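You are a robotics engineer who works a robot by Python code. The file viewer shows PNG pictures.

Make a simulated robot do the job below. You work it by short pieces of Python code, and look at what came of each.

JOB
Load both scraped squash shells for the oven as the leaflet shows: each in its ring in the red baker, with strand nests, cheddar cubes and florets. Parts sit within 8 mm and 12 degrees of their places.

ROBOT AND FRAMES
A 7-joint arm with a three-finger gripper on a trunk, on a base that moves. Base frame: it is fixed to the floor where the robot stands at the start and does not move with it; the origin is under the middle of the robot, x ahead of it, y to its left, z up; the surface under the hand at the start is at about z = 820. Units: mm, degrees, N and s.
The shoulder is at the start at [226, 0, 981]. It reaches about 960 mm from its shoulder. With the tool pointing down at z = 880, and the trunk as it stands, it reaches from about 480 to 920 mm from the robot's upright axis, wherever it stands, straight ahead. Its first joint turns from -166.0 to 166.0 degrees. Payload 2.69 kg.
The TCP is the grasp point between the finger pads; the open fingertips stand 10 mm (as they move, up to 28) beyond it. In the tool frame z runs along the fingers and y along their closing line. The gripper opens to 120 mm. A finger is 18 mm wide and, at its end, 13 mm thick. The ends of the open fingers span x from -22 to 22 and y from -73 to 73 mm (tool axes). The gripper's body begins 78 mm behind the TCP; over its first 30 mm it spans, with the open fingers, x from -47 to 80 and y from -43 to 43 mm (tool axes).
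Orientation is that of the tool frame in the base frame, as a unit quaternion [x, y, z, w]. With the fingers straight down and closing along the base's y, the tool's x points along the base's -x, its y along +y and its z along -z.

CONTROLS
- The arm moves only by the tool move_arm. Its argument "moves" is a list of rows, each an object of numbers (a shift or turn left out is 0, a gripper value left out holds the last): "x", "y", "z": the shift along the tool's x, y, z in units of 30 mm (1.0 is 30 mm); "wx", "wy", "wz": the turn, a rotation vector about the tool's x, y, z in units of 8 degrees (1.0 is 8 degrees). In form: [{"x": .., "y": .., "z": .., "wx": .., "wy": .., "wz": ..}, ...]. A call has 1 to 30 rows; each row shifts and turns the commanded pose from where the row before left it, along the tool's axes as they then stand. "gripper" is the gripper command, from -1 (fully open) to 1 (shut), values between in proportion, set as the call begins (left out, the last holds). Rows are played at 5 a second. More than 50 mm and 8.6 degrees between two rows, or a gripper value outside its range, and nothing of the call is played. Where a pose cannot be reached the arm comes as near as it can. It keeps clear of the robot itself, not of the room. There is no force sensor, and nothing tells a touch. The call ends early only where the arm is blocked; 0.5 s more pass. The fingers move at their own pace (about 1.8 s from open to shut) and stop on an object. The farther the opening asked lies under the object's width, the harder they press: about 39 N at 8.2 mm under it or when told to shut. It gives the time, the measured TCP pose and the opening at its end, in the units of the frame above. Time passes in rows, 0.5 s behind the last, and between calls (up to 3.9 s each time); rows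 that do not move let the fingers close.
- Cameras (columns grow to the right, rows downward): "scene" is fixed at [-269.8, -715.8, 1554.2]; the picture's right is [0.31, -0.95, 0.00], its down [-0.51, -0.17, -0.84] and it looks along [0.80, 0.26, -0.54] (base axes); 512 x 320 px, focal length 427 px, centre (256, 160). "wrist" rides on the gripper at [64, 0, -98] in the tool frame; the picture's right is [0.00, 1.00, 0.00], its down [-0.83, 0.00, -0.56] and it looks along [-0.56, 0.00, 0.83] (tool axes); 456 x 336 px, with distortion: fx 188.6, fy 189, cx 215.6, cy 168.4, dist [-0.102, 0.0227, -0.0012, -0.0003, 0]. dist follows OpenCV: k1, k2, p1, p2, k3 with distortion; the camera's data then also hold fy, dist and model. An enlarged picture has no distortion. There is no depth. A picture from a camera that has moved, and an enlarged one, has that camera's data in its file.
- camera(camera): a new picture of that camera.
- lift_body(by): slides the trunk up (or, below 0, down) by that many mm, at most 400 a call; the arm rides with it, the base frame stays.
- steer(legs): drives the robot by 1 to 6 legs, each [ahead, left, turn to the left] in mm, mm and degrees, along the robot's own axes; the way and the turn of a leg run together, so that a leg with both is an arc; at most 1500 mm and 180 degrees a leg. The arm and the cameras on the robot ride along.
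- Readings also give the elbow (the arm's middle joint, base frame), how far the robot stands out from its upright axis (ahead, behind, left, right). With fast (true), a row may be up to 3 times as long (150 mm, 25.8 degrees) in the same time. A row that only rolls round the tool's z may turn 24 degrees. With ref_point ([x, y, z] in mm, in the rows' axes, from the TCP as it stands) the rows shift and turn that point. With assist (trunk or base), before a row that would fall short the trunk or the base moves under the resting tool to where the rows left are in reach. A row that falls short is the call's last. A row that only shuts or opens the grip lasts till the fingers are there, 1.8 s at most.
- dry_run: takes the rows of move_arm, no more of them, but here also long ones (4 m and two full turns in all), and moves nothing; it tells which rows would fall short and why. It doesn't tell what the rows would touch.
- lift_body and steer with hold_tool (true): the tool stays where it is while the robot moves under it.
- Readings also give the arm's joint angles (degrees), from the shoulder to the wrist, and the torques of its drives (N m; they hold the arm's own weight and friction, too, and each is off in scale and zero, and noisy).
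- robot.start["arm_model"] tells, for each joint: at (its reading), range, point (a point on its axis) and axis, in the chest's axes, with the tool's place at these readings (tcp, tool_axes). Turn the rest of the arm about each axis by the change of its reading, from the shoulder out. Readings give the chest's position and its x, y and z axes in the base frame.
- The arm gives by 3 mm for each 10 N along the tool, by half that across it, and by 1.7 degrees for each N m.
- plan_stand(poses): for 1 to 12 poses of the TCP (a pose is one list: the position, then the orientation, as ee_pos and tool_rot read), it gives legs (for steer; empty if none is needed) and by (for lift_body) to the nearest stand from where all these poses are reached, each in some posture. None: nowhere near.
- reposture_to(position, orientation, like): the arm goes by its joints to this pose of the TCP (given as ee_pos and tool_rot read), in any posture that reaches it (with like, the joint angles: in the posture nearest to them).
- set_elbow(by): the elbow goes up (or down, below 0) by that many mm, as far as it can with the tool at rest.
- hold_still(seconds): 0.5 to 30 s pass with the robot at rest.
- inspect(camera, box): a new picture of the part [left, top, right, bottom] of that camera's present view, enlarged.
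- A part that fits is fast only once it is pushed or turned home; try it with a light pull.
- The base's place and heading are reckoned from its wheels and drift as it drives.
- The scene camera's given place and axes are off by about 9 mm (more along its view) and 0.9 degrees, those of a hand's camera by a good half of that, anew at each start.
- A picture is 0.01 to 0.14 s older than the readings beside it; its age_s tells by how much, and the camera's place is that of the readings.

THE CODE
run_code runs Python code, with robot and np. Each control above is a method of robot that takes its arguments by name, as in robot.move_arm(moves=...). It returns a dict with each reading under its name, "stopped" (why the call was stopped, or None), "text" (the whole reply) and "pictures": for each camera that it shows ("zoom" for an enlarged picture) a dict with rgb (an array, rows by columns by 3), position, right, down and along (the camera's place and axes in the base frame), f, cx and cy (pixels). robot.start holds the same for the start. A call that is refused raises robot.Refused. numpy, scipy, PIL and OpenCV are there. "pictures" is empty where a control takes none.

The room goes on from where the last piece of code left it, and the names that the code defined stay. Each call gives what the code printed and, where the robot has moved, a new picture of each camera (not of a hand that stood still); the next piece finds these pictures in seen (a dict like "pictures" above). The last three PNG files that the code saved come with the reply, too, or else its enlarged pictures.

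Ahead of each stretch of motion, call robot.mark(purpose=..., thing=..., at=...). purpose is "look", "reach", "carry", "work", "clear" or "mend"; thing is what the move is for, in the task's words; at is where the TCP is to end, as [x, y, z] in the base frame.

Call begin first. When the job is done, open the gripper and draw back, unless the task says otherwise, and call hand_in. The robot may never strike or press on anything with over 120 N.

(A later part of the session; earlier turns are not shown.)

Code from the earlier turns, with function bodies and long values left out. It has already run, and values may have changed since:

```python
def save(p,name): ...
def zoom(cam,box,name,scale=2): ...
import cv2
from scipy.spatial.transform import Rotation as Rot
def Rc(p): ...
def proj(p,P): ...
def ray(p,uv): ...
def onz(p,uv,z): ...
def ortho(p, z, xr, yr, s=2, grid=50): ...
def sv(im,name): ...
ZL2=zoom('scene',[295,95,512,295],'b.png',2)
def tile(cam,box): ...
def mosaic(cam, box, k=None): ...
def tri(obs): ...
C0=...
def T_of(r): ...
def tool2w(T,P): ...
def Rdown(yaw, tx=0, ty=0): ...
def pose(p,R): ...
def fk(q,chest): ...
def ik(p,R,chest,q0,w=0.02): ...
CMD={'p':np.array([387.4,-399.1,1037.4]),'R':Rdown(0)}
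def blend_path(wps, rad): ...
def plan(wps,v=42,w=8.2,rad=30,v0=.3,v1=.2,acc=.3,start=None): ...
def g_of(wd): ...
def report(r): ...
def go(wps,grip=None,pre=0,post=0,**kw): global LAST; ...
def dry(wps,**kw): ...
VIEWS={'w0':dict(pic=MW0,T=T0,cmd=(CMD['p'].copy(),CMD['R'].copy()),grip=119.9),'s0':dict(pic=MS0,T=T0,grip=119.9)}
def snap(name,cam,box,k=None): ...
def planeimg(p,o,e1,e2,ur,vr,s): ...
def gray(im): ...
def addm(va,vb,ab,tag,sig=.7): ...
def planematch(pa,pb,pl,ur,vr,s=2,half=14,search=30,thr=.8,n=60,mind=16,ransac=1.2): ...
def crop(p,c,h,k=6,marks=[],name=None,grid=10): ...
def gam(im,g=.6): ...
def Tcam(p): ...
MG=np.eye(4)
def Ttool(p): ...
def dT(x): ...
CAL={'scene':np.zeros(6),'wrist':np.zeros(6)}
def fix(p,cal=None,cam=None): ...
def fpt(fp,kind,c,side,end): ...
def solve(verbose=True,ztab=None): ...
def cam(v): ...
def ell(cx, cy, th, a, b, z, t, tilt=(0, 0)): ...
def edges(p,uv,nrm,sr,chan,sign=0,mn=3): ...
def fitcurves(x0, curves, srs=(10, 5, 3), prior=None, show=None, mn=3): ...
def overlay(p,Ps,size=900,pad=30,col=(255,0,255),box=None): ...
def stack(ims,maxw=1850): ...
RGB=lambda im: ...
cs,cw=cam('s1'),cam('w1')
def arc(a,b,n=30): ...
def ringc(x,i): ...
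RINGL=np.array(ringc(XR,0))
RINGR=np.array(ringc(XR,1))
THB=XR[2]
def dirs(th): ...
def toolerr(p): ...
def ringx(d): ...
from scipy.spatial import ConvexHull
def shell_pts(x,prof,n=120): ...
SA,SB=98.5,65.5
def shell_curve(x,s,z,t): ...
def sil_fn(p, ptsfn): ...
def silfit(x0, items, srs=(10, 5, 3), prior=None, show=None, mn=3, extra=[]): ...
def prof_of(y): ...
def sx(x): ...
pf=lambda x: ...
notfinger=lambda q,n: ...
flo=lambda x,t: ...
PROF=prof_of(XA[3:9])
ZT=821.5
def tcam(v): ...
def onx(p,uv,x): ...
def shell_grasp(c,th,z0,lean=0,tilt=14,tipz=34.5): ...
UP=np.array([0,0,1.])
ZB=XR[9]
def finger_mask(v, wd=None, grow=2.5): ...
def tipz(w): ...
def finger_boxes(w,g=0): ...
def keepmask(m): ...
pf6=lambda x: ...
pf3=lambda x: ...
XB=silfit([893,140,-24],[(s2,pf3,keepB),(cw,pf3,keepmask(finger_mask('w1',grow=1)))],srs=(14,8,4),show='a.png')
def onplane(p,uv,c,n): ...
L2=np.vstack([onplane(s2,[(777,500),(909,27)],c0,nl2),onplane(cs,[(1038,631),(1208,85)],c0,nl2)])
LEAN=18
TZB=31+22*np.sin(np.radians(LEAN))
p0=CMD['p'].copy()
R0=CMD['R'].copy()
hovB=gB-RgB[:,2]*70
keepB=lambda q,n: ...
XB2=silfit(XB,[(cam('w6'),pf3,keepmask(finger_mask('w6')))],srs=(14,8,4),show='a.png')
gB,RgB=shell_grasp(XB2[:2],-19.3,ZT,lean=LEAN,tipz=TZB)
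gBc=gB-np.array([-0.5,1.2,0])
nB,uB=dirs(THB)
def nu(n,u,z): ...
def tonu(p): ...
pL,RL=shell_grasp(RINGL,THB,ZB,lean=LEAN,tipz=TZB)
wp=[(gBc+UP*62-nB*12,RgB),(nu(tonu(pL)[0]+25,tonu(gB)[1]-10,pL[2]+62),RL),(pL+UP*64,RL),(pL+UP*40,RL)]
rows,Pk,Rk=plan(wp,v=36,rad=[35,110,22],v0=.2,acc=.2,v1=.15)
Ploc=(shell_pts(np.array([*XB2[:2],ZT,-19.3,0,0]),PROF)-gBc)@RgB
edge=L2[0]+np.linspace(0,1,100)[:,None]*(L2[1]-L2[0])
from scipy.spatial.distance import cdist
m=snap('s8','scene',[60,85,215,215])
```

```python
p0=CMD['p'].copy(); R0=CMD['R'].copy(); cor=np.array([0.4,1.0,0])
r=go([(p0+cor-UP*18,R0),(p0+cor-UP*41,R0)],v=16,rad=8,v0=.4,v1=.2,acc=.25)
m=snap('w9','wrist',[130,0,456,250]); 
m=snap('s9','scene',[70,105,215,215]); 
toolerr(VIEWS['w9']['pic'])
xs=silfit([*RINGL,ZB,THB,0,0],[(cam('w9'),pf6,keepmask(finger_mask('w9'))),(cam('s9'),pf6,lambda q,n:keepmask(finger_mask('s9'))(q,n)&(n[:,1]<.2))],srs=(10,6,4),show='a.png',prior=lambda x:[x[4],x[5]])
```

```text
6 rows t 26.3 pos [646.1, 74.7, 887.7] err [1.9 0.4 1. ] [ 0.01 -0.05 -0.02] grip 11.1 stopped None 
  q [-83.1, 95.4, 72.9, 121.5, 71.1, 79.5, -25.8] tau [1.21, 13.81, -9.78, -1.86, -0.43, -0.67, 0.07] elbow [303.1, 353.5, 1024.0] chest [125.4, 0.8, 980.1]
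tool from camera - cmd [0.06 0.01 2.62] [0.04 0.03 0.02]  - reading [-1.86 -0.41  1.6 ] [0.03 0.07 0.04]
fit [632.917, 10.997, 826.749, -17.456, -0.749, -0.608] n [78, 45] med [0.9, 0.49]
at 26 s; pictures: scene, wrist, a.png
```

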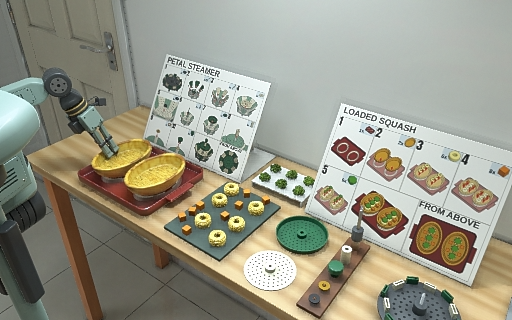

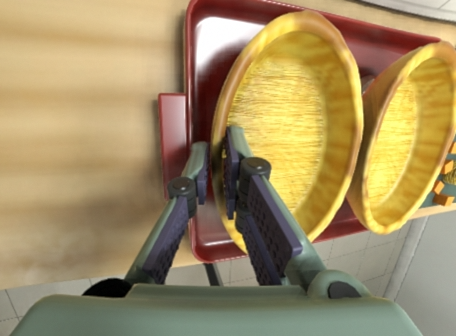

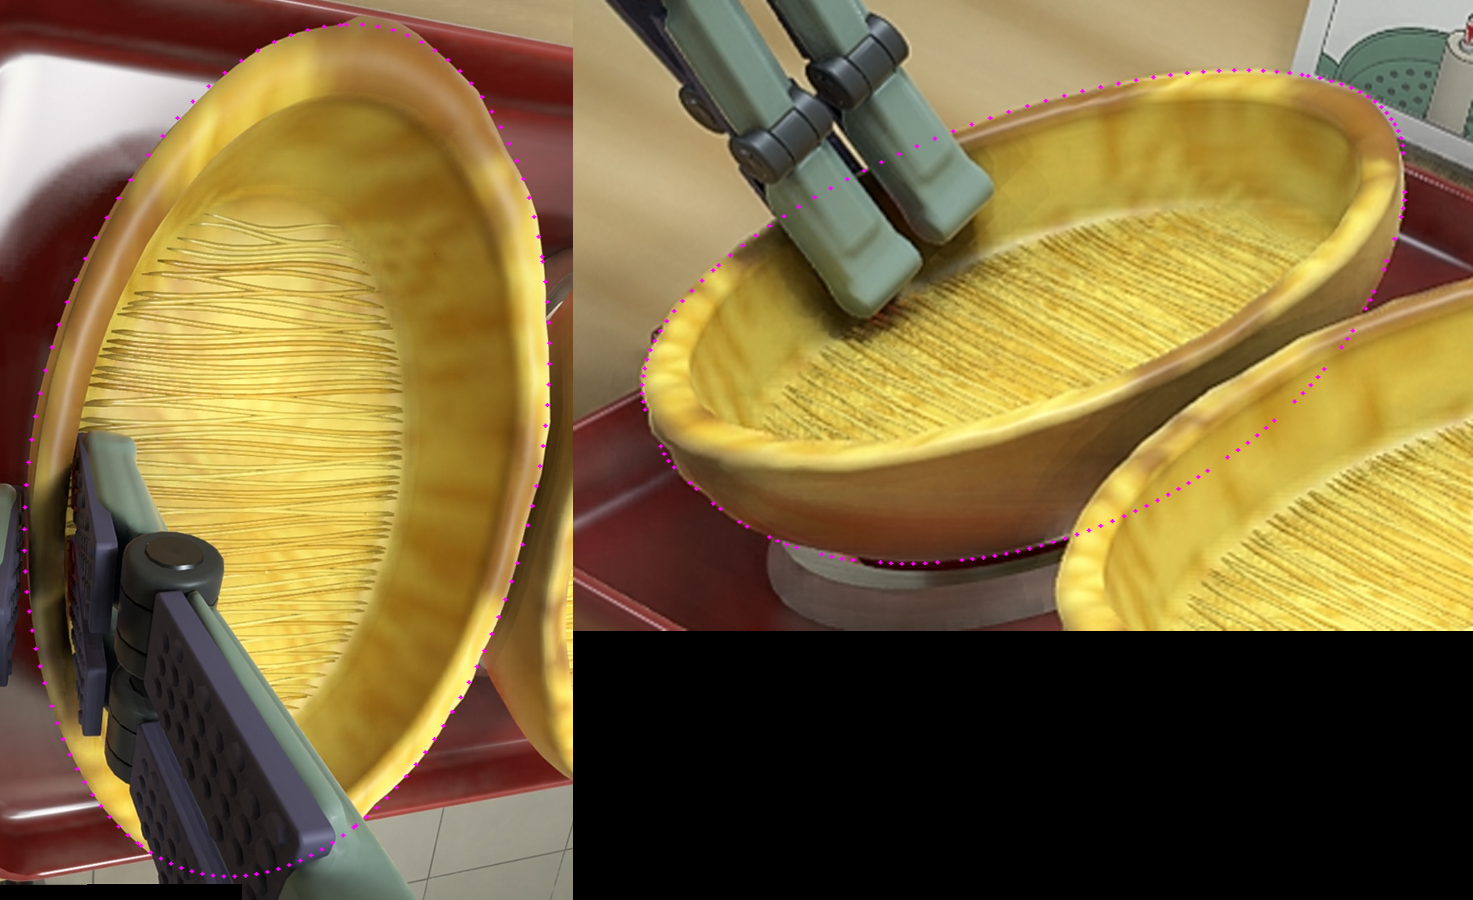

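```python
c0w=cam('w0')
CS=[(745,891),(720,820),(776,787),(819,755),(955,814),(1032,755),(1074,690),(1180,727)]
CW=[(1117,467),(1173,555),(1128,611),(1099,660),(941,627),(899,712),(893,790),(786,775)]
def cube_pts(x,y,th,z0,s):
    L=np.array([(a,b,c) for a in (-.5,.5) for b in (-.5,.5) for c in (0,1)])*s
    return L@Rot.from_euler('z',th,degrees=True).as_matrix().T+[x,y,z0]
def omask(p):
    h=cv2.cvtColor(p['rgb'],cv2.COLOR_RGB2HSV).astype(int); r,g,b=[p['rgb'][...,i].astype(float) for i in range(3)]
    return ((r>g*1.28)&(r>b*2)&(r>45)&(g>r*.33))
CUBES=[]
for a,b in zip(CS,CW):
    c=onz(c0w,[b],837)[0]; c2_=onz(cs,[a],837)[0]; c=(c+c2_)/2
    best=None
    for th in range(0,90,6):
        sc=0
        for p in (cs,c0w):
            uv=proj(p,cube_pts(c[0],c[1],th,828,17.8)); x0,y0=(uv.min(0)-8).astype(int); x1,y1=(uv.max(0)+8).astype(int)
            m=np.zeros((y1-y0,x1-x0),'uint8'); cv2.fillConvexPoly(m,cv2.convexHull((uv-[x0,y0]).astype('int32')),1)
            o=omask(dict(rgb=p['rgb'][y0:y1,x0:x1])); sc+=(o&(m>0)).sum()/(o|(m>0)).sum()
        if best is None or sc>best[0]: best=(sc,th)
    pfc=lambda x:cube_pts(*x)
    x=silfit([c[0],c[1],best[1],828,17.8],[(cs,pfc,None),(c0w,pfc,None)],srs=(6,4,3),prior=lambda x:[(x[3]-828)/3])
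    CUBES.append(x)
CUBES=np.array(CUBES)
def nest_pts(x,y,z0,R=20.5,H=24,r=6,n=48):
    t=np.linspace(0,2*np.pi,n,endpoint=False)
    pr=[(R-r+r*np.cos(a),H-r+r*np.sin(a)) for a in np.radians([0,22,45,68,90])]+[(R-r+r*np.cos(a),r-r*np.sin(a)) for a in np.radians([0,22,45,68,90])]
    return np.vstack([np.stack([x+s*np.cos(t),y+s*np.sin(t),np.full(n,z0+z)],-1) for s,z in pr])
ZBD=np.median(CUBES[:,3]); print(ZBD)
NESTS=[]
for k in ['n1','n2','n3','n4','n5','n6']:
    c=onz(c0w,[C0[k][1]],850)[0]
    pfn=lambda x:nest_pts(x[0],x[1],ZBD,x[2],x[3],x[4])
    x=silfit([c[0],c[1],20.7,24,6],[(cs,pfn,None),(c0w,pfn,None)],srs=(8,4,3),prior=lambda x:[(x[4]-6)/2]); NESTS.append(x)
NESTS=np.array(NESTS)
def hull(p,P): return P[ConvexHull(proj(p,P)).vertices]
sv(stack([overlay(p,[cube_pts(*c) for c in CUBES]+[hull(p,nest_pts(n[0],n[1],ZBD,*n[2:])) for n in NESTS],size=1300 if p is cs else 1000) for p in (cs,c0w)]),'a.png')
```

```text
fit [435.275, -295.861, 68.77, 831.013, 16.173] n [120, 120] med [0.24, 0.33]
fit [476.049, -262.248, 46.406, 830.951, 16.175] n [120, 120] med [0.18, 0.18]
fit [505.891, -276.705, 8.578, 830.768, 16.315] n [120, 120] med [0.17, 0.12]
fit [534.108, -285.261, -15.803, 830.891, 16.032] n [120, 120] med [0.47, 0.55]
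fit [515.58, -363.531, 68.53, 830.908, 16.342] n [120, 120] med [0.32, 0.51]
fit [569.624, -380.84, -10.996, 830.227, 16.113] n [120, 120] med [0.45, 0.43]
fit [625.911, -382.254, 26.698, 830.307, 16.203] n [120, 120] med [0.22, 0.2]
fit [613.727, -441.295, 50.111, 830.823, 16.218] n [120, 120] med [0.08, 0.18]
830.856707395666
fit [430.866, -379.173, 20.444, 24.411, 8.272] n [120, 120] med [0.54, 0.28]
fit [493.969, -403.53, 20.428, 23.581, 7.38] n [120, 120] med [0.49, 0.48]
fit [477.842, -319.555, 20.455, 24.994, 9.084] n [120, 120] med [0.41, 0.64]
fit [569.795, -428.713, 20.513, 23.04, 7.671] n [120, 120] med [0.47, 0.4]
fit [568.319, -325.699, 20.446, 24.074, 8.412] n [120, 120] med [0.48, 0.45]
fit [626.2, -337.347, 20.462, 22.237, 6.862] n [120, 120] med [0.58, 0.53]
at 26 s; pictures: a.png
```

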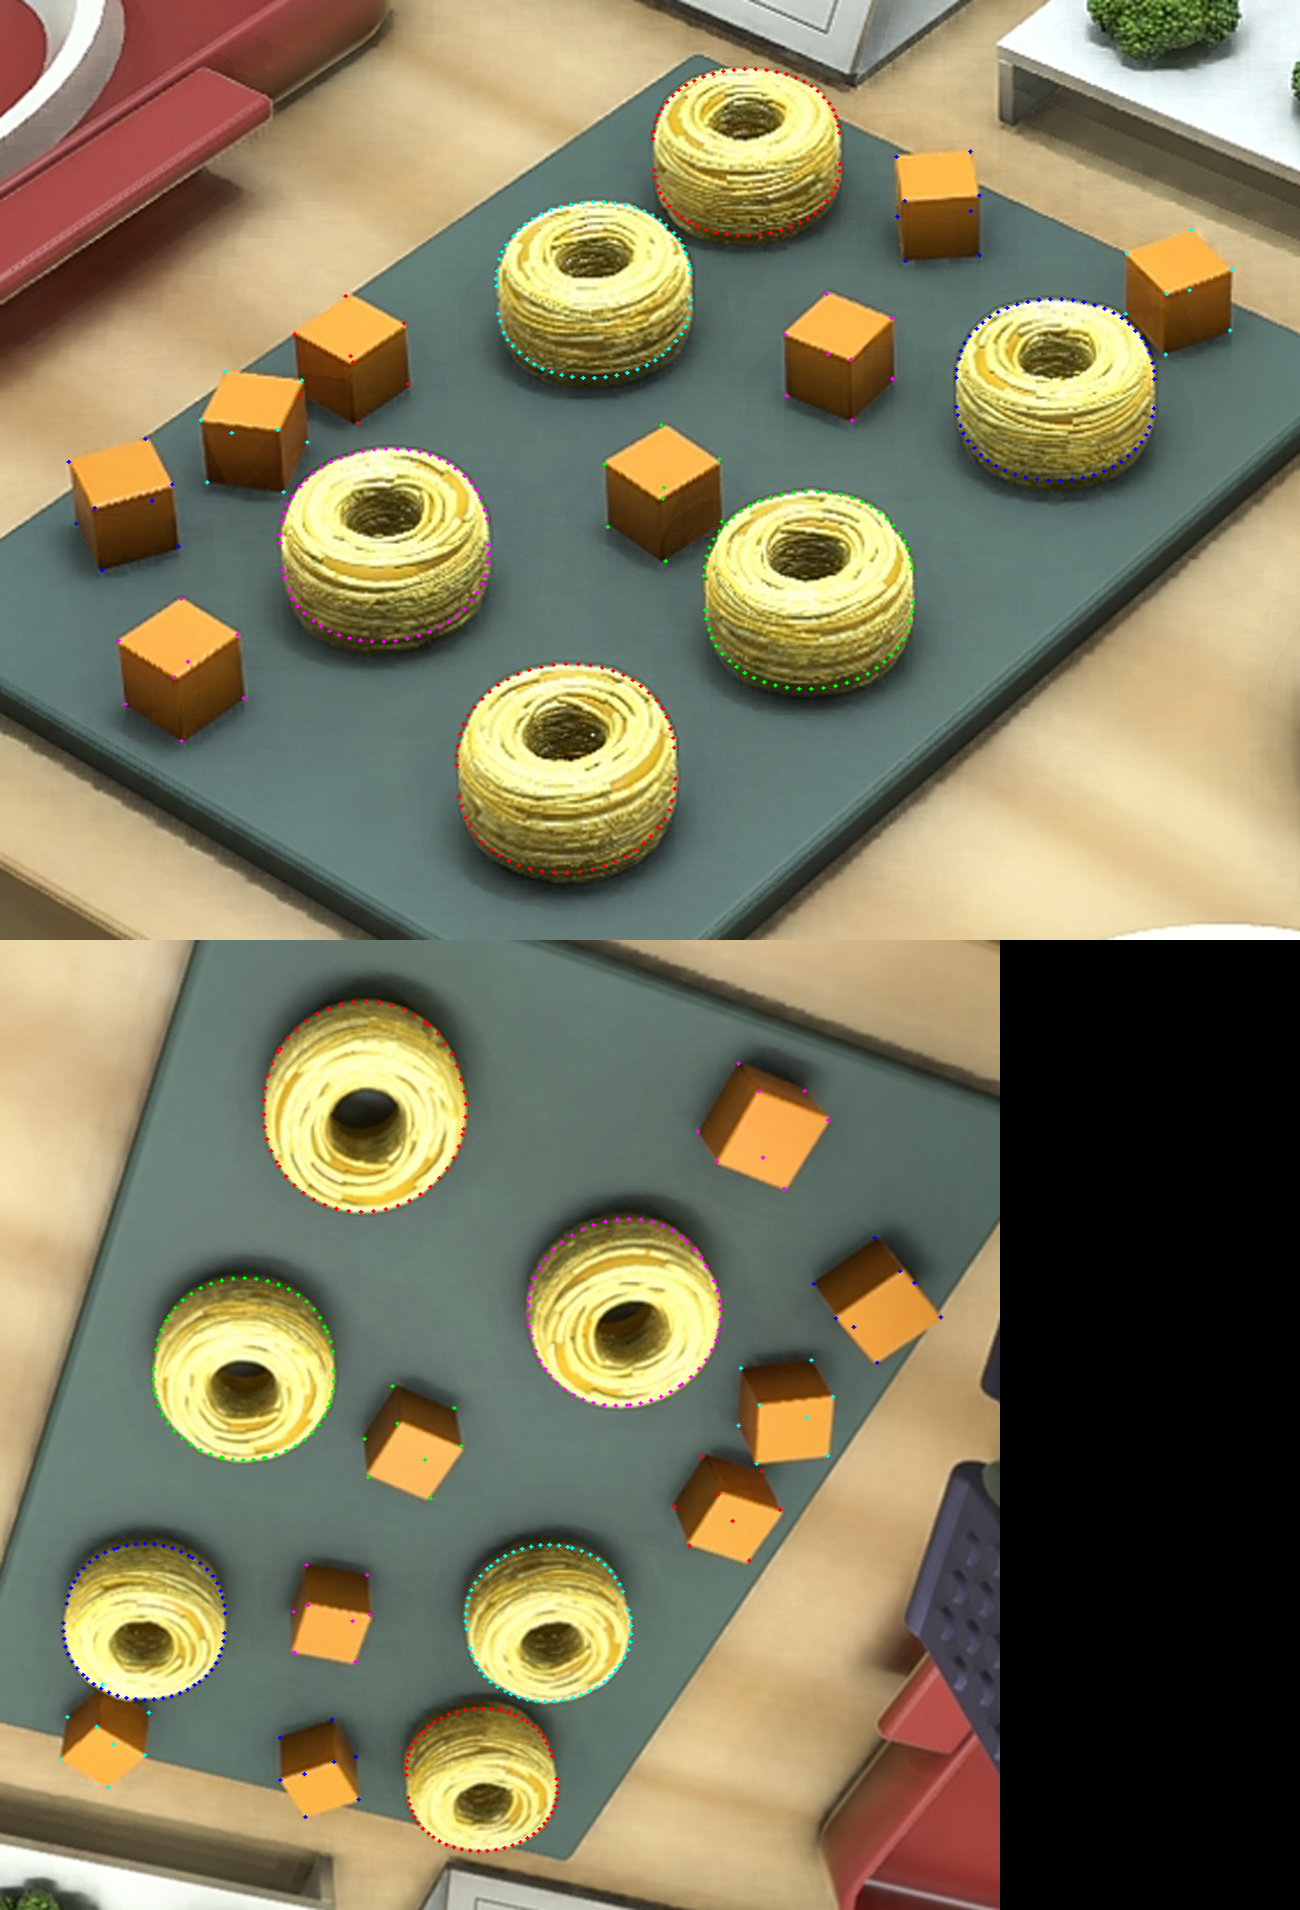

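```python
ML=mosaic('scene',[305,100,512,285],k=6)
ol=onz(ZL2,np.array([(892,612)])/2,820)[0]
hh=np.array([-0.2795403,-0.95945735,-0.03603895]); vv=np.array([0.45924371,-0.16392373,0.87305454]); vv=vv-hh*(hh@vv); vv/=np.linalg.norm(vv)
Lf=planeimg(ML,ol,hh,-vv,(-440,5),(-300,5),4); sv(Lf,'a.png')
top=planeimg(ML,ol,hh,-vv,(-160,0),(-120,0),8)
from scipy import ndimage as ndi
r_,g_,b_=[top[...,i].astype(float) for i in range(3)]
for nm,mk in (('cube',(r_>g_*1.55)&(r_>140)),('floret',(g_>r_*1.3))):
    lab,n=ndi.label(ndi.binary_opening(mk,iterations=3))
    C=np.array([ndi.center_of_mass(lab==i)[::-1] for i in range(1,n+1) if (lab==i).sum()>1000]); A=[(lab==i).sum() for i in range(1,n+1) if (lab==i).sum()>1000]
    if nm=='cube': Cc=C; Ac=A
    else: Cf=C; Af=A
mid=Cc[:,0].mean(); sp=Cc[Cc[:,0]>mid,0].mean()-Cc[Cc[:,0]<mid,0].mean(); k=141.8/sp
for C,A in ((Cc,Ac),(Cf,Af)):
    D=C-Cc.mean(0); D[:,0]-=np.sign(D[:,0])*sp/2; print((D*k).round(1).tolist(),(np.sqrt(A)*k).round(1))
```

```text
[[-30.5, -22.6], [30.1, -22.7], [-30.8, -22.7], [30.3, -22.6], [-30.2, 22.4], [30.5, 22.6], [30.8, 22.8], [-30.3, 22.8]] [14.1 14.  13.9 14.2 14.1 14.1 14.1 13.9]
[[-0.1, -45.2], [-0.1, -45.0], [0.2, 0.1], [0.2, 0.2], [0.6, 45.6], [0.5, 45.4]] [30.3 30.  30.1 30.4 30.3 30.2]
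at 26 s; pictures: a.png
```

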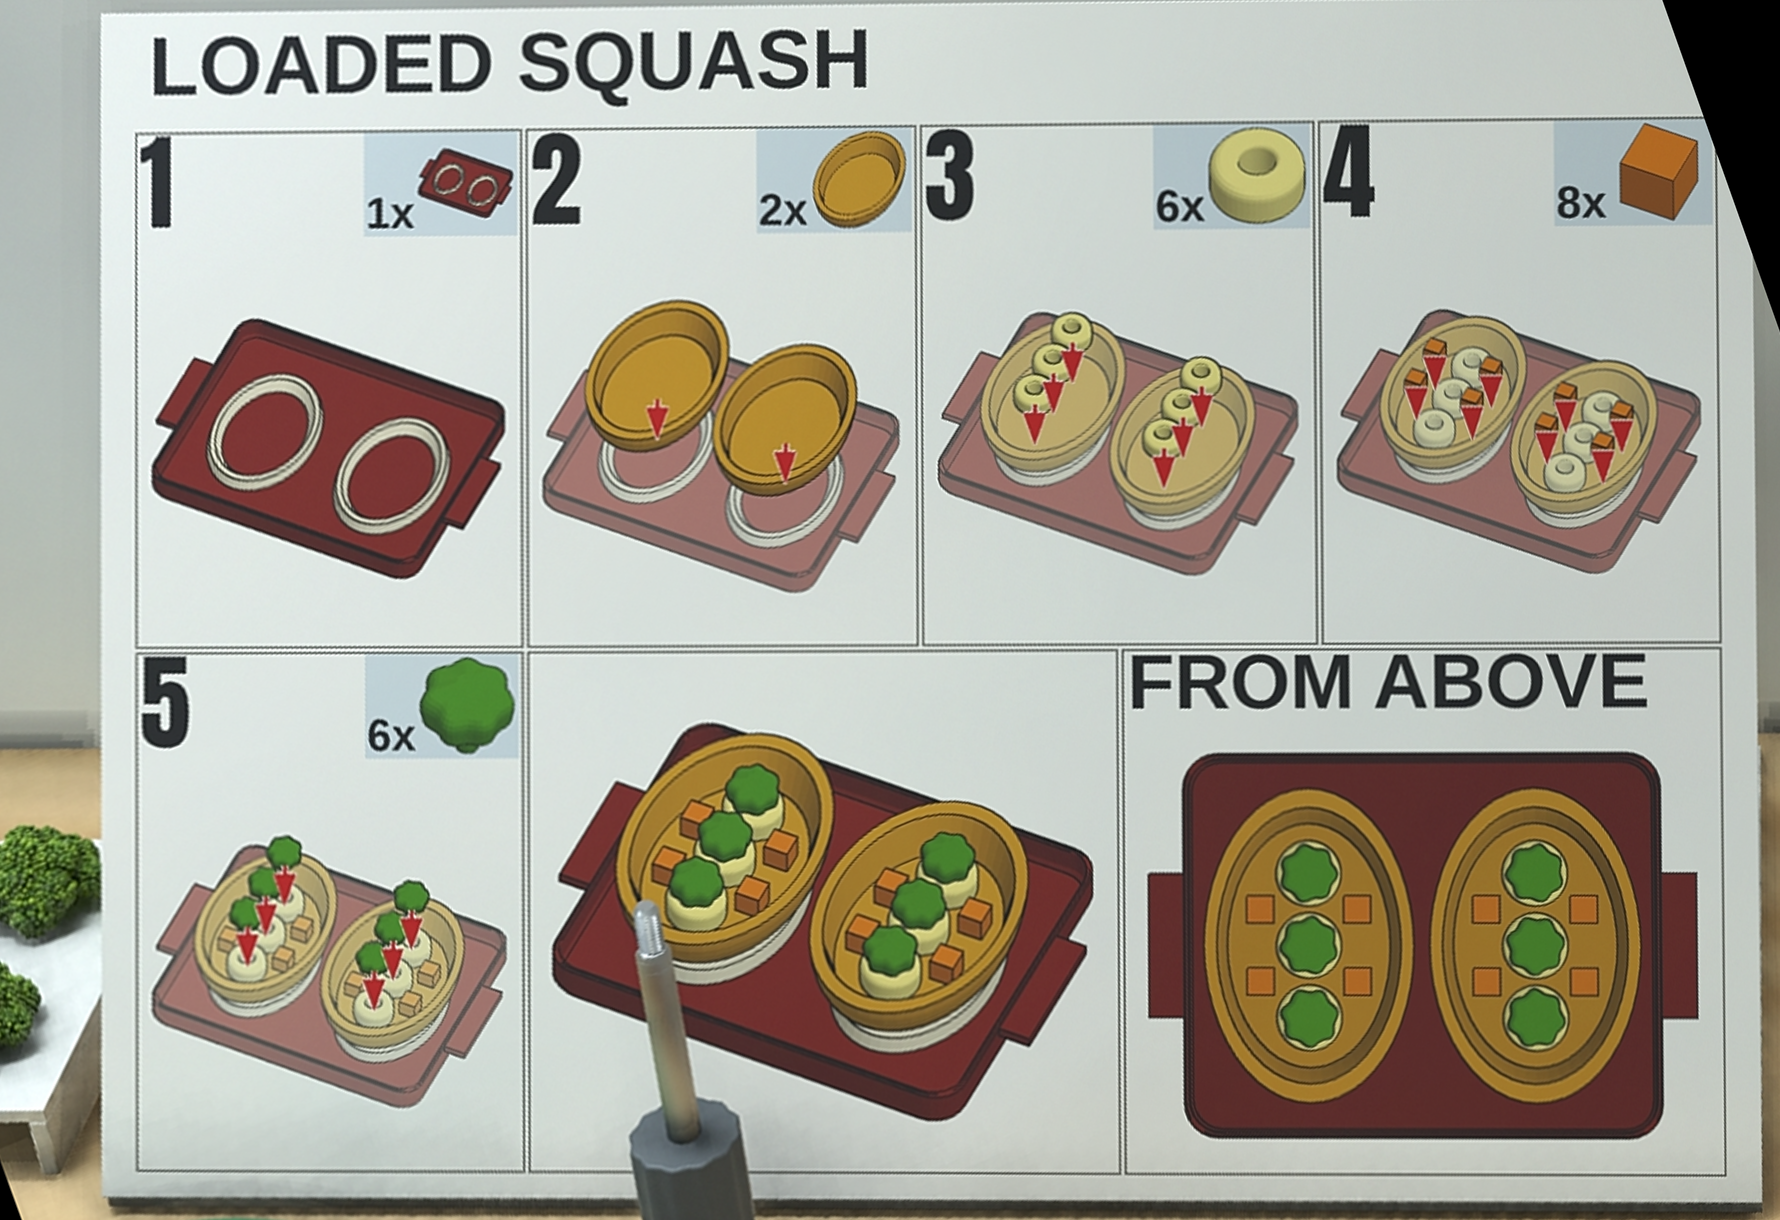

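```python
HF,HR=28.6,58.
def finger_cloud(w,step=1.5,L=45,th=13):
    tz=tipz(w); P=[]
    xs=np.linspace(-9,9,int(18/step)+1); ys=np.linspace(0,th,int(th/step)+1); zs=-np.r_[np.arange(0,20,step),np.arange(20,L,3)]
    X,Y,Z=np.meshgrid(xs,ys,zs,indexing='ij'); s=(abs(X)==9)|(Y==0)|(Y==th)|(Z==0); B=np.c_[X[s],Y[s],Z[s]]
    for c,sd in ((0,-1),(13,1),(-13,1)): P.append(np.c_[B[:,0]+c,sd*(w/2+B[:,1]),B[:,2]+tz])
    return np.vstack(P)
def d_shell(P):
    # P in shell frame (l,a,z above the inner floor); >0 is free
    l,a,z=P.T; D=HR-HF; zc=np.clip(z,0,D); s=.77+.11*zc/D
    f=np.hypot(l/SA,a/SB); g=np.hypot(l/SA**2,a/SB**2)/np.maximum(f,1e-6)
    din=(s-f)/np.maximum(g,1e-6); dout=(f-1)/np.maximum(g,1e-6)
    dh=np.maximum(din,dout); dv=z-D
    d=np.where(dv>0,np.hypot(np.maximum(dh,0),dv),dh*.96)
    return np.minimum(d,z)
def d_cyl(P,c,R,z0,z1,r=3):
    q=np.stack([np.hypot(P[:,0]-c[0],P[:,1]-c[1])-(R-r),abs(P[:,2]-(z0+z1)/2)-((z1-z0)/2-r)],1)
    return np.linalg.norm(np.maximum(q,0),axis=1)+np.minimum(q.max(1),0)-r
def d_cube(P,c,th,z0,s=16.2):
    L=(P-[c[0],c[1],z0+s/2])@Rot.from_euler('z',th,degrees=True).as_matrix(); q=abs(L)-s/2
    return np.linalg.norm(np.maximum(q,0),axis=1)+np.minimum(q.max(1),0)
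FC=finger_cloud(44)
print('end nest (l=+45.3), yaw relative to shell; h = tip height')
for h in (10,13):
  for ty in (0,):
    out=[]
    for yaw in range(0,181,10):
        R=Rdown(yaw,0,ty); p=np.array([45.3,0,h])-R[:,2]*tipz(44); P=FC@R.T+p
        out.append((yaw,round(d_shell(P).min(),1),round(d_cyl(P,(0,0),20,0,24).min(),1)))
    print(h,ty,[tuple(map(float,o)) for o in out])
print('middle nest with both ends in')
print([(yaw,float(round(min(d_cyl(FC@Rdown(yaw).T+[0,0,12+tipz(44)],(s*45.3,0),20,0,24).min() for s in (-1,1)),1))) for yaw in range(0,31,5)])
FCp=finger_cloud(54)
def board_clear(c,yaw,tz,cloud,w,nests,cubes):
    P=cloud@Rdown(yaw).T+[c[0],c[1],tz+tipz(w)]
    return min([d_cyl(P,NESTS[i][:2],20.4,ZBD,ZBD+24).min() for i in nests]+[d_cube(P,CUBES[i][:2],CUBES[i][2],ZBD).min() for i in cubes]+[30])
yaws=list(range(100,261,10)); print(yaws)
for i in range(6):
    print('nest',i,NESTS[i][:2].round(0),tonu(NESTS[i][:3]).round(0),[int(round(board_clear(NESTS[i],y,ZBD+11,FCp,54,[j for j in range(6) if j!=i],range(8)))) for y in yaws])
```

```text
end nest (l=+45.3), yaw relative to shell; h = tip height
10 0 [(0.0, -4.7, 12.0), (10.0, -3.2, 6.7), (20.0, -1.3, 1.6), (30.0, -0.9, -2.8), (40.0, -1.4, -7.3), (50.0, -1.7, -11.5), (60.0, -1.8, -11.5), (70.0, -1.8, -11.5), (80.0, -1.8, -10.4), (90.0, -1.8, -9.0), (100.0, -1.8, -10.4), (110.0, -1.8, -11.5), (120.0, -1.8, -11.5), (130.0, -1.7, -11.5), (140.0, -1.4, -7.3), (150.0, -0.9, -2.8), (160.0, -1.3, 1.6), (170.0, -3.2, 6.7), (180.0, -4.7, 12.0)]
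13 0 [(0.0, -3.8, 12.0), (10.0, -2.4, 6.7), (20.0, -0.5, 1.6), (30.0, 0.1, -2.8), (40.0, -0.4, -7.3), (50.0, -0.7, -11.0), (60.0, -0.7, -11.0), (70.0, -0.8, -11.0), (80.0, -0.8, -10.4), (90.0, -0.8, -9.0), (100.0, -0.8, -10.4), (110.0, -0.8, -11.0), (120.0, -0.7, -11.0), (130.0, -0.7, -11.0), (140.0, -0.4, -7.3), (150.0, 0.1, -2.8), (160.0, -0.5, 1.6), (170.0, -2.4, 6.7), (180.0, -3.8, 12.0)]
middle nest with both ends in
[(0, 12.0), (5, 9.3), (10, 6.7), (15, 4.1), (20, 1.6), (25, -0.7), (30, -2.8)]
[100, 110, 120, 130, 140, 150, 160, 170, 180, 190, 200, 210, 220, 230, 240, 250, 260]
nest 0 [ 431. -379.] [ 523. -236.] [11, 17, 16, 15, 15, 15, 15, 18, 21, 16, 9, 4, 2, 4, 6, 7, 6]
nest 1 [ 494. -404.] [ 591. -241.] [2, 5, 4, -2, -4, -3, -3, -3, 2, 8, 14, 15, 10, 7, 6, 7, 6]
nest 2 [ 478. -320.] [ 551. -165.] [-1, 3, 7, 2, 0, 0, -1, 5, 6, 3, 3, 5, 1, -1, 0, 0, -1]
nest 3 [ 570. -429.] [ 671. -242.] [1, 7, 13, 16, 11, 5, -1, -1, -1, -2, 0, 0, -5, -5, -4, -3, -4]
nest 4 [ 568. -326.] [ 639. -144.] [-1, 4, 10, 10, 3, 1, 3, 6, 6, 4, 1, 1, -4, -7, -4, -2, -1]
nest 5 [ 626. -337.] [ 698. -138.] [-5, -7, -3, 2, -3, -5, -5, -5, -2, -4, -5, -5, -2, 2, -2, -2, -1]
at 26 s; pictures: none, as the robot has not moved
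```

```python
FC=finger_cloud(44)
for h in (12,14):
  for ty in (0,10,15,20):
    best=[]
    for yaw in range(130,181,5):
        for da in (-1.5,0,1.5):
            R=Rdown(yaw,0,ty); p=np.array([44.3,da,h])-R[:,2]*tipz(44); P=FC@R.T+p
            best.append((round(float(d_shell(P).min()),1),yaw,da))
    print(h,ty,sorted(best)[::-1][:3],[b for b in sorted(best)[::-1] if b[2]==0][:3])
def board_clear(c,R,tz,cloud,w,nests,cubes):
    P=cloud@R.T+np.array([c[0],c[1],tz])-R[:,2]*tipz(w)
    return min([d_cyl(P,NESTS[i][:2],20.4,ZBD,ZBD+24).min() for i in nests]+[d_cube(P,CUBES[i][:2],CUBES[i][2],ZBD).min() for i in cubes]+[30])
FCp=finger_cloud(52); yaws=list(range(110,226,5)); print('         ',yaws)
rem=list(range(6))
for i,ty in ((3,15),(1,-15),(0,0),(4,15),(2,-15),(5,0)):
    rem.remove(i); print('nest',i,ty,[int(round(board_clear(NESTS[i],Rdown(y,0,ty),ZBD+13,FCp,52,rem,range(8)))) for y in yaws])
```

```text
12 0 [(1.1, 145, -1.5), (0.9, 150, -1.5), (0.8, 155, 0)] [(0.8, 155, 0), (0.5, 150, 0), (0.2, 145, 0)]
12 10 [(1.9, 150, -1.5), (1.6, 145, -1.5), (1.4, 140, -1.5)] [(1.3, 155, 0), (1.0, 160, 0), (1.0, 150, 0)]
12 15 [(2.2, 150, -1.5), (1.9, 145, -1.5), (1.8, 160, 0)] [(1.8, 160, 0), (1.6, 155, 0), (1.3, 150, 0)]
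12 20 [(2.6, 155, -1.5), (2.6, 150, -1.5), (2.4, 160, 0)] [(2.4, 160, 0), (1.9, 155, 0), (1.7, 165, 0)]
14 0 [(1.7, 145, -1.5), (1.5, 140, -1.5), (1.4, 155, 0)] [(1.4, 155, 0), (1.1, 150, 0), (0.9, 145, 0)]
14 10 [(2.6, 150, -1.5), (2.3, 145, -1.5), (2.0, 140, -1.5)] [(1.9, 155, 0), (1.6, 150, 0), (1.5, 160, 0)]
14 15 [(2.9, 150, -1.5), (2.6, 145, -1.5), (2.4, 160, 0)] [(2.4, 160, 0), (2.2, 155, 0), (1.9, 150, 0)]
14 20 [(3.2, 150, -1.5), (3.1, 155, -1.5), (3.0, 160, 0)] [(3.0, 160, 0), (2.5, 155, 0), (2.3, 165, 0)]
          [110, 115, 120, 125, 130, 135, 140, 145, 150, 155, 160, 165, 170, 175, 180, 185, 190, 195, 200, 205, 210, 215, 220, 225]
nest 3 15 [7, 11, 14, 17, 15, 12, 9, 7, 4, 0, -1, -1, 0, 0, -1, -1, -1, 0, 1, 2, 3, 2, 1, 1]
nest 1 -15 [6, 7, 4, 1, -1, -1, -2, -2, -2, -2, -2, -3, -3, -1, 1, 4, 7, 9, 12, 14, 16, 13, 11, 9]
nest 0 0 [20, 18, 16, 16, 15, 16, 16, 16, 16, 15, 16, 17, 18, 20, 23, 26, 29, 30, 30, 30, 30, 30, 30, 30]
nest 4 15 [4, 7, 10, 13, 11, 8, 5, 3, 3, 4, 5, 6, 7, 7, 7, 6, 5, 4, 2, 0, 1, -1, -3, -5]
nest 2 -15 [5, 7, 8, 5, 2, 0, 0, 1, 1, 0, 0, 1, 4, 7, 7, 4, 3, 2, 4, 5, 5, 3, 2, 1]
nest 5 0 [13, 11, 8, 5, 3, 0, -3, -3, -3, -3, -3, -3, -3, -3, -2, -3, -3, -3, -3, -3, -3, -3, -2, 0]
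at 26 s; pictures: none, as the robot has not moved
```

```python
def tp(xy,zt,R,w=40): return np.array([xy[0],xy[1],zt])-R[:,2]*tipz(w)
def Tof(p,R): T=np.eye(4); T[:3,:3]=R; T[:3,3]=p; return T
def camcmd(v):
    V=VIEWS[v]; p=dict(V['pic']); T=Tof(*V['cmd'])@MG@dT(CAL['wrist']); p['position']=T[:3,3]; p['right'],p['down'],p['along']=T[:3,0],T[:3,1],T[:3,2]; return p
def fmask(v,grow=1.5,held=None):
    V=VIEWS[v]; p=camcmd(v) if v[0]=='w' else cam(v); T=Tof(*V['cmd']); m=np.zeros(p['rgb'].shape[:2],'uint8')
    for P in [tool2w(T,B) for B in finger_boxes(V['grip'],grow)]+(held or []):
        q=(P-p['position'])@Rc(p).T; P=P[q[:,2]>=5]
        if len(P)>=3: cv2.fillConvexPoly(m,cv2.convexHull(np.clip(proj(p,P),-2e4,2e4).astype('int32')),1)
    return m
NV=[10]
def look(wbox=None,sbox=None):
    NV[0]+=1; k=str(NV[0])
    if wbox: snap('w'+k,'wrist',wbox)
    if sbox: snap('s'+k,'scene',sbox)
    return k
def fl(p): return [float(a) for a in p]
SHOW=800
def fit_nest(k,c,z0,show='a.png',held=None,zs=1.):
    p=camcmd('w'+k); pfn=lambda x:nest_pts(x[0],x[1],x[2],20.4,24,7.5)
    return silfit([c[0],c[1],z0],[(p,pfn,keepmask(fmask('w'+k,held=held)))],srs=(16,8,4),prior=lambda x:[(x[2]-z0)/zs*3],show=show)
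p0=CMD['p'].copy(); R0=CMD['R'].copy()
Rp=Rdown(128,0,18); c=NESTS[3][:2]
hov=tp(c,ZBD+24+28,Rp,52)
wp=[(p0-R0[:,2]*65,R0),(hov+np.array([8,50,35]),Rp),(hov,Rp)]
dry(wp,rad=[35,40])
robot.mark(purpose='clear',thing='second squash shell',at=fl(wp[0][0]))
r=go([],grip=30,post=1)
robot.mark(purpose='reach',thing='strand nest',at=fl(tp(c,ZBD+13.5,Rp)))
rows,Pk,Rk=plan(wp,rad=[35,40]); print([int((p+R[:,2]*28)[2]) for p,R in zip(Pk,Rk)],tonu(Pk)[:,1].round())
```

```text
17 rows: every row is in reach
1 rows t 27.4 pos [645.7, 75.7, 886.4] err [ 1.5  1.4 -0.3] [-0.11 -0.03 -0.04] grip 29.5 stopped None 
  q [-83.1, 95.3, 73.0, 121.5, 71.2, 79.4, -25.7] tau [1.04, 13.69, -10.47, -1.45, -0.26, -0.67, 0.07] elbow [301.2, 351.6, 1025.4] chest [125.3, 0.8, 980.1]
[871, 894, 919, 920, 920, 919, 919, 919, 918, 918, 918, 917, 917, 911, 898, 886, 882] [ 263.  268.  250.  211.  171.  131.   92.   52.   12.  -27.  -67. -107.
 -146. -186. -214. -231. -238.]
at 27 s; pictures: scene, wrist
```

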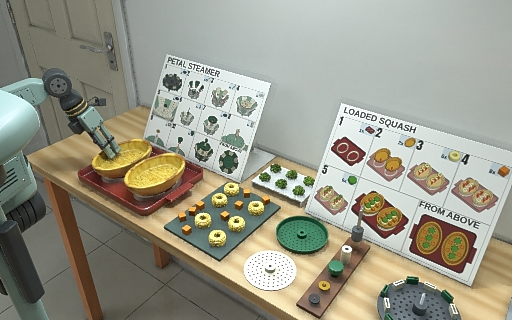

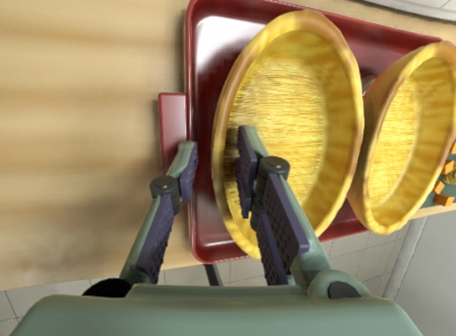

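```python
r=go(wp,grip=52,rad=[35,40])
k=look([140,50,300,210],[70,110,215,215])
x=fit_nest(k,c,ZBD); print('offset',(x-[*c,ZBD]).round(1)); toolerr(VIEWS['w'+k]['pic'])
sk=cam('s'+k)
SHR=silfit([*RINGR,ZB,THB,0,0],[(sk,pf6,None)],srs=(10,6,4),prior=lambda x:[(x[2]-ZB)*3,x[4],x[5]])
mR=np.zeros(sk['rgb'].shape[:2],'uint8'); cv2.fillConvexPoly(mR,cv2.convexHull(proj(sk,pf6(SHR)).astype('int32')),1); mR=cv2.dilate(mR,np.ones((11,11),'uint8'))
SHL=silfit([*RINGL,ZB,THB,0,0],[(sk,pf6,keepmask(mR))],srs=(10,6,4),prior=lambda x:[(x[2]-ZB)*3,x[4],x[5]],show='b.png')
```

```text
17 rows t 31.1 pos [563.2, -422.4, 908.1] err [-1.4 -0.4 -0.8] [ 0.27 -0.03  0.3 ] grip 51.8 stopped None 
  q [-4.1, 107.7, 80.7, 105.2, 84.5, 82.9, -51.8] tau [1.0, 15.94, -10.95, -2.91, 0.45, -0.39, 0.04] elbow [566.9, -13.4, 1097.9] chest [125.3, 0.8, 980.4]
fit [571.487, -429.196, 830.062] n [120] med [0.17]
offset [ 1.7 -0.5 -0.8]
tool from camera - cmd [-2.24 -2.05 -1.08] [0.36 0.13 0.31]  - reading [-0.86 -1.69 -0.26] [0.09 0.16 0.01]
fit [592.542, -122.933, 825.001, -17.131, 0.602, -0.307] n [120] med [0.53]
fit [634.949, 12.392, 825.003, -18.092, -0.484, -0.515] n [94] med [0.56]
at 31 s; pictures: scene, wrist, a.png, b.png
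```

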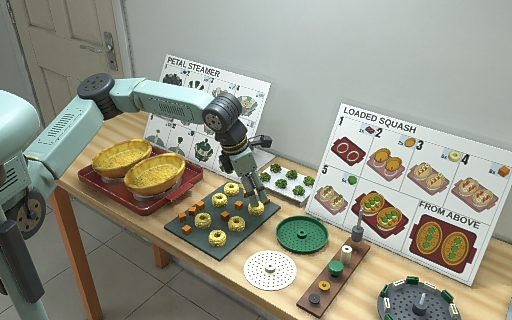

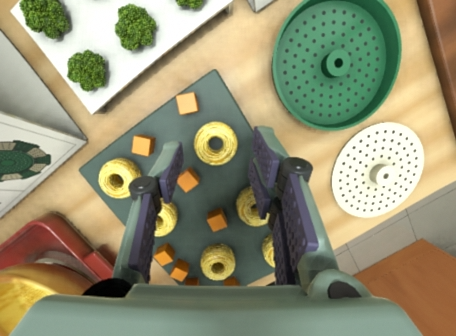

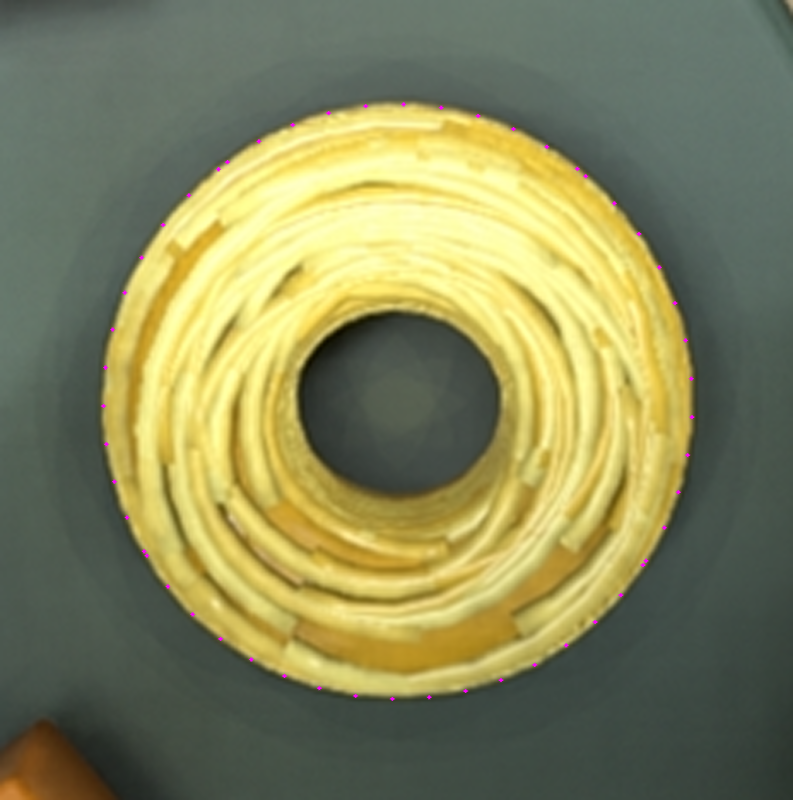

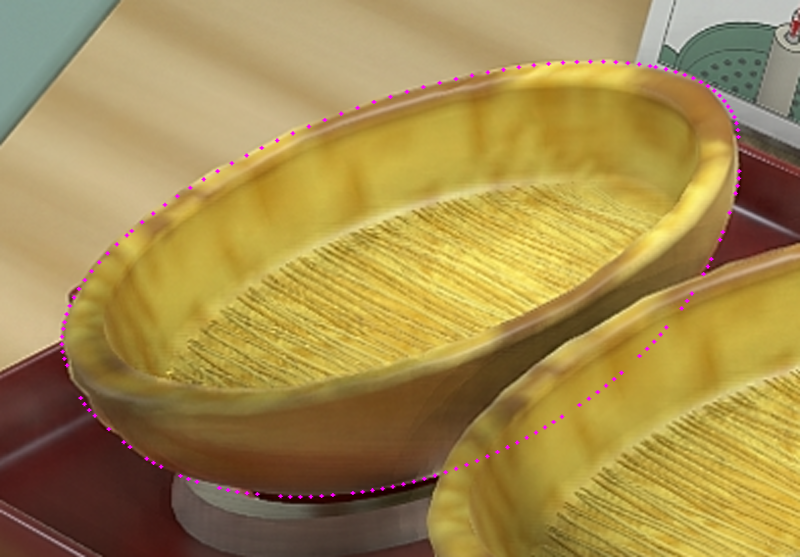

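```python
snap('w11f','wrist',[0,0,440,290]); sv(VIEWS['w11f']['pic']['rgb'],'b.png')
ZSH=826.3; ZF=ZSH+HF
SH={'L':np.array([633.3,10.8,-17.4]),'R':np.array([591.6,-124.4,-17.1])}
def sh2w(s,l,a):
    n,u=dirs(SH[s][2]); return SH[s][:2]+n[:2]*l+u[:2]*a
ZBD=830.3
def pick_down(xy,zt,R,w,grip,v=18):
    p=tp(xy,zt,R,w); d=np.linalg.norm(p-CMD['p'])
    go([(p+UP*min(22,d*.55),R),(p,R)],v=v,rad=8,v0=.45,v1=.25,acc=.3)
    return go([],grip=grip,post=1)
r=pick_down(x[:2],ZBD+13.5,Rp,40,36)
k=look([150,80,290,210])
xh=fit_nest(k,x[:2],ZBD); HELD=(xh-CMD['p'])@CMD['R']; print('nest in tool',HELD.round(1),(xh-x).round(1))
```

```text
5 rows t 32.4 pos [566.1, -421.7, 870.5] err [-0.1  0.7  0.1] [ 0.18 -0.    0.13] grip 51.8 stopped None 
  q [-4.4, 105.3, 84.2, 107.3, 87.9, 80.0, -53.1] tau [0.94, 15.88, -10.85, -1.83, 0.4, -0.41, 0.01] elbow [573.2, -6.4, 1078.8] chest [125.3, 0.8, 980.4]
1 rows t 33.2 pos [566.1, -421.5, 870.4] err [-0.1  0.9 -0. ] [ 0.18 -0.    0.13] grip 39.2 stopped None 
  q [-4.4, 105.3, 84.2, 107.4, 88.0, 80.0, -53.2] tau [1.26, 16.21, -10.43, -2.75, 0.27, -0.27, 0.05] elbow [573.2, -6.4, 1078.8] chest [125.3, 0.8, 980.4]
fit [571.832, -429.549, 828.59] n [81] med [0.18]
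nest in tool [-4.2 -0.1 42.6] [ 0.3 -0.4 -1.5]
at 33 s; pictures: scene, wrist, a.png
```

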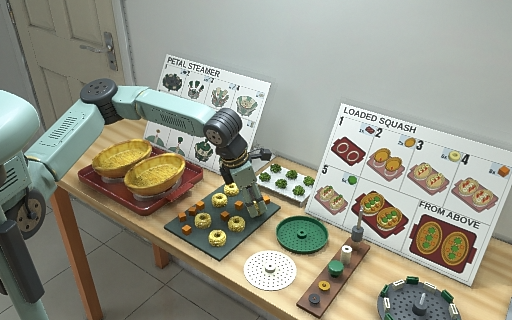

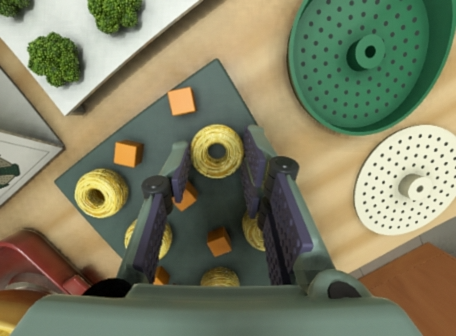

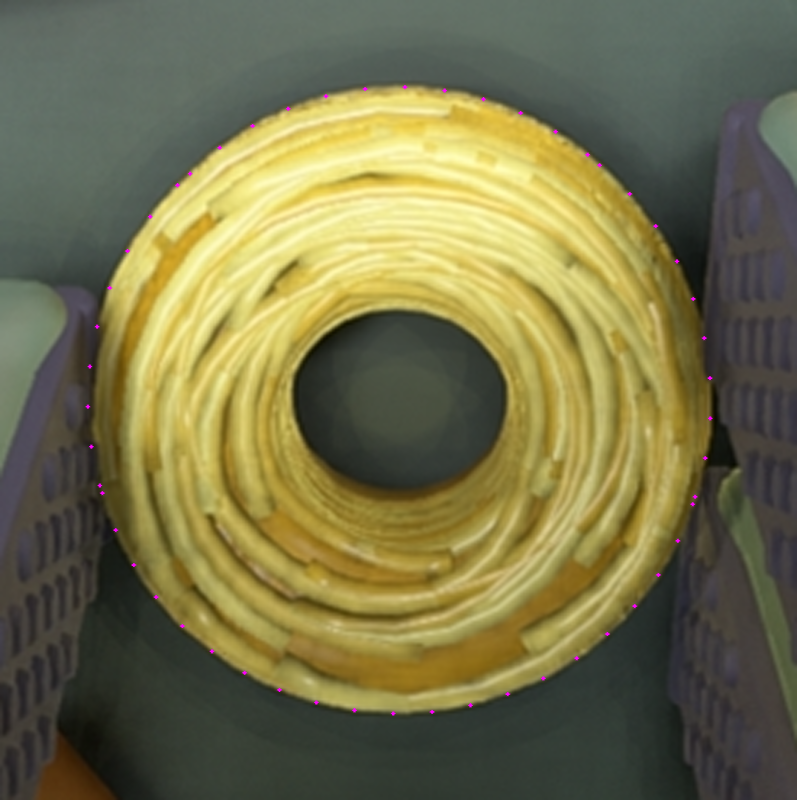

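```python
def held_from(xy,z0): return (np.array([xy[0],xy[1],z0])-CMD['p'])@CMD['R']
def tcp_for(xy,z0,R,H): return np.array([xy[0],xy[1],z0])-R@H
HELD=held_from(xh[:2],829.7)
def carry(xy,R,zhov,zcarry,H,rad=(30,24),**kw):
    p0=CMD['p'].copy(); R0=CMD['R'].copy(); o0=p0+R0@H
    a=p0+UP*(zcarry-o0[2]); b=tcp_for(xy,zcarry,R,H); c=tcp_for(xy,zhov,R,H)
    wp=[(a,R0),(b,R),(c,R)]
    rows,Pk,Rk=plan(wp,rad=list(rad),**kw); O=np.array([p+Q@H for p,Q in zip(Pk,Rk)])
    print('u,z:',[(int(u),int(z)) for u,z in zip(tonu(O)[:,1],O[:,2])])
    d=robot.dry_run(moves=rows)
    if not d.get('every row is in reach',False) and 'every row is in reach' not in d['text']: print(d['text']); raise Exception('reach')
    return go(wp,rad=list(rad),**kw)
def fit_shell(k,s,held=None,show='a.png',inner=True):
    p=camcmd('w'+k); o=[q for q in SH if q!=s][0]
    m=fmask('w'+k,held=held)
    pfs=lambda x:shell_pts([x[0],x[1],x[2],x[3],0,0],PROF)
    return silfit([*SH[s][:2],ZSH,SH[s][2]],[(p,pfs,keepmask(m))],srs=(16,8,4),prior=lambda x:[(x[2]-ZSH)*3,(x[3]-SH[s][2])*3],show=show)
tgt=sh2w('L',44.5,0); Rq=Rdown(SH['L'][2]+158,0,18)
robot.mark(purpose='carry',thing='strand nest to the left shell, far end',at=fl(tcp_for(tgt,ZF,Rq,HELD)))
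r=carry(tgt,Rq,ZF+27,905,HELD,rad=(45,24))
k=look([90,0,380,260],[70,90,200,200])
hp=[nest_pts(*(CMD['p']+CMD['R']@HELD),22,25,5)]
xs=fit_shell(k,'L',held=hp); toolerr(VIEWS['w'+k]['pic'])
xn=fit_nest(k,tgt,ZF+27,show=None,zs=.3)
sv(VIEWS['s'+k]['pic']['rgb'],'b.png')
```

```text
u,z: [(-242, 842), (-242, 867), (-225, 898), (-184, 905), (-142, 905), (-101, 905), (-59, 905), (-18, 905), (23, 905), (65, 905), (106, 905), (148, 905), (181, 903), (195, 890), (196, 881)]
15 rows t 36.6 pos [670.0, 3.4, 922.6] err [ 1.3  0.1 -0. ] [-0.33  0.13 -0.2 ] grip 39.2 stopped None 
  q [-65.4, 92.3, 64.5, 119.3, 79.9, 93.5, -16.6] tau [1.66, 15.2, -9.72, -1.27, 0.05, -0.54, 0.03] elbow [405.9, 312.0, 1009.5] chest [126.3, -1.4, 979.5]
fit [632.765, 11.018, 828.561, -15.85] n [55] med [0.68]
tool from camera - cmd [-1.12 -0.99  0.69] [-0.25  0.16 -0.09]  - reading [-2.46 -1.13  0.74] [0.07 0.03 0.11]
fit [675.582, -2.536, 875.761] n [86] med [0.72]
at 37 s; pictures: scene, wrist, a.png, b.png
```

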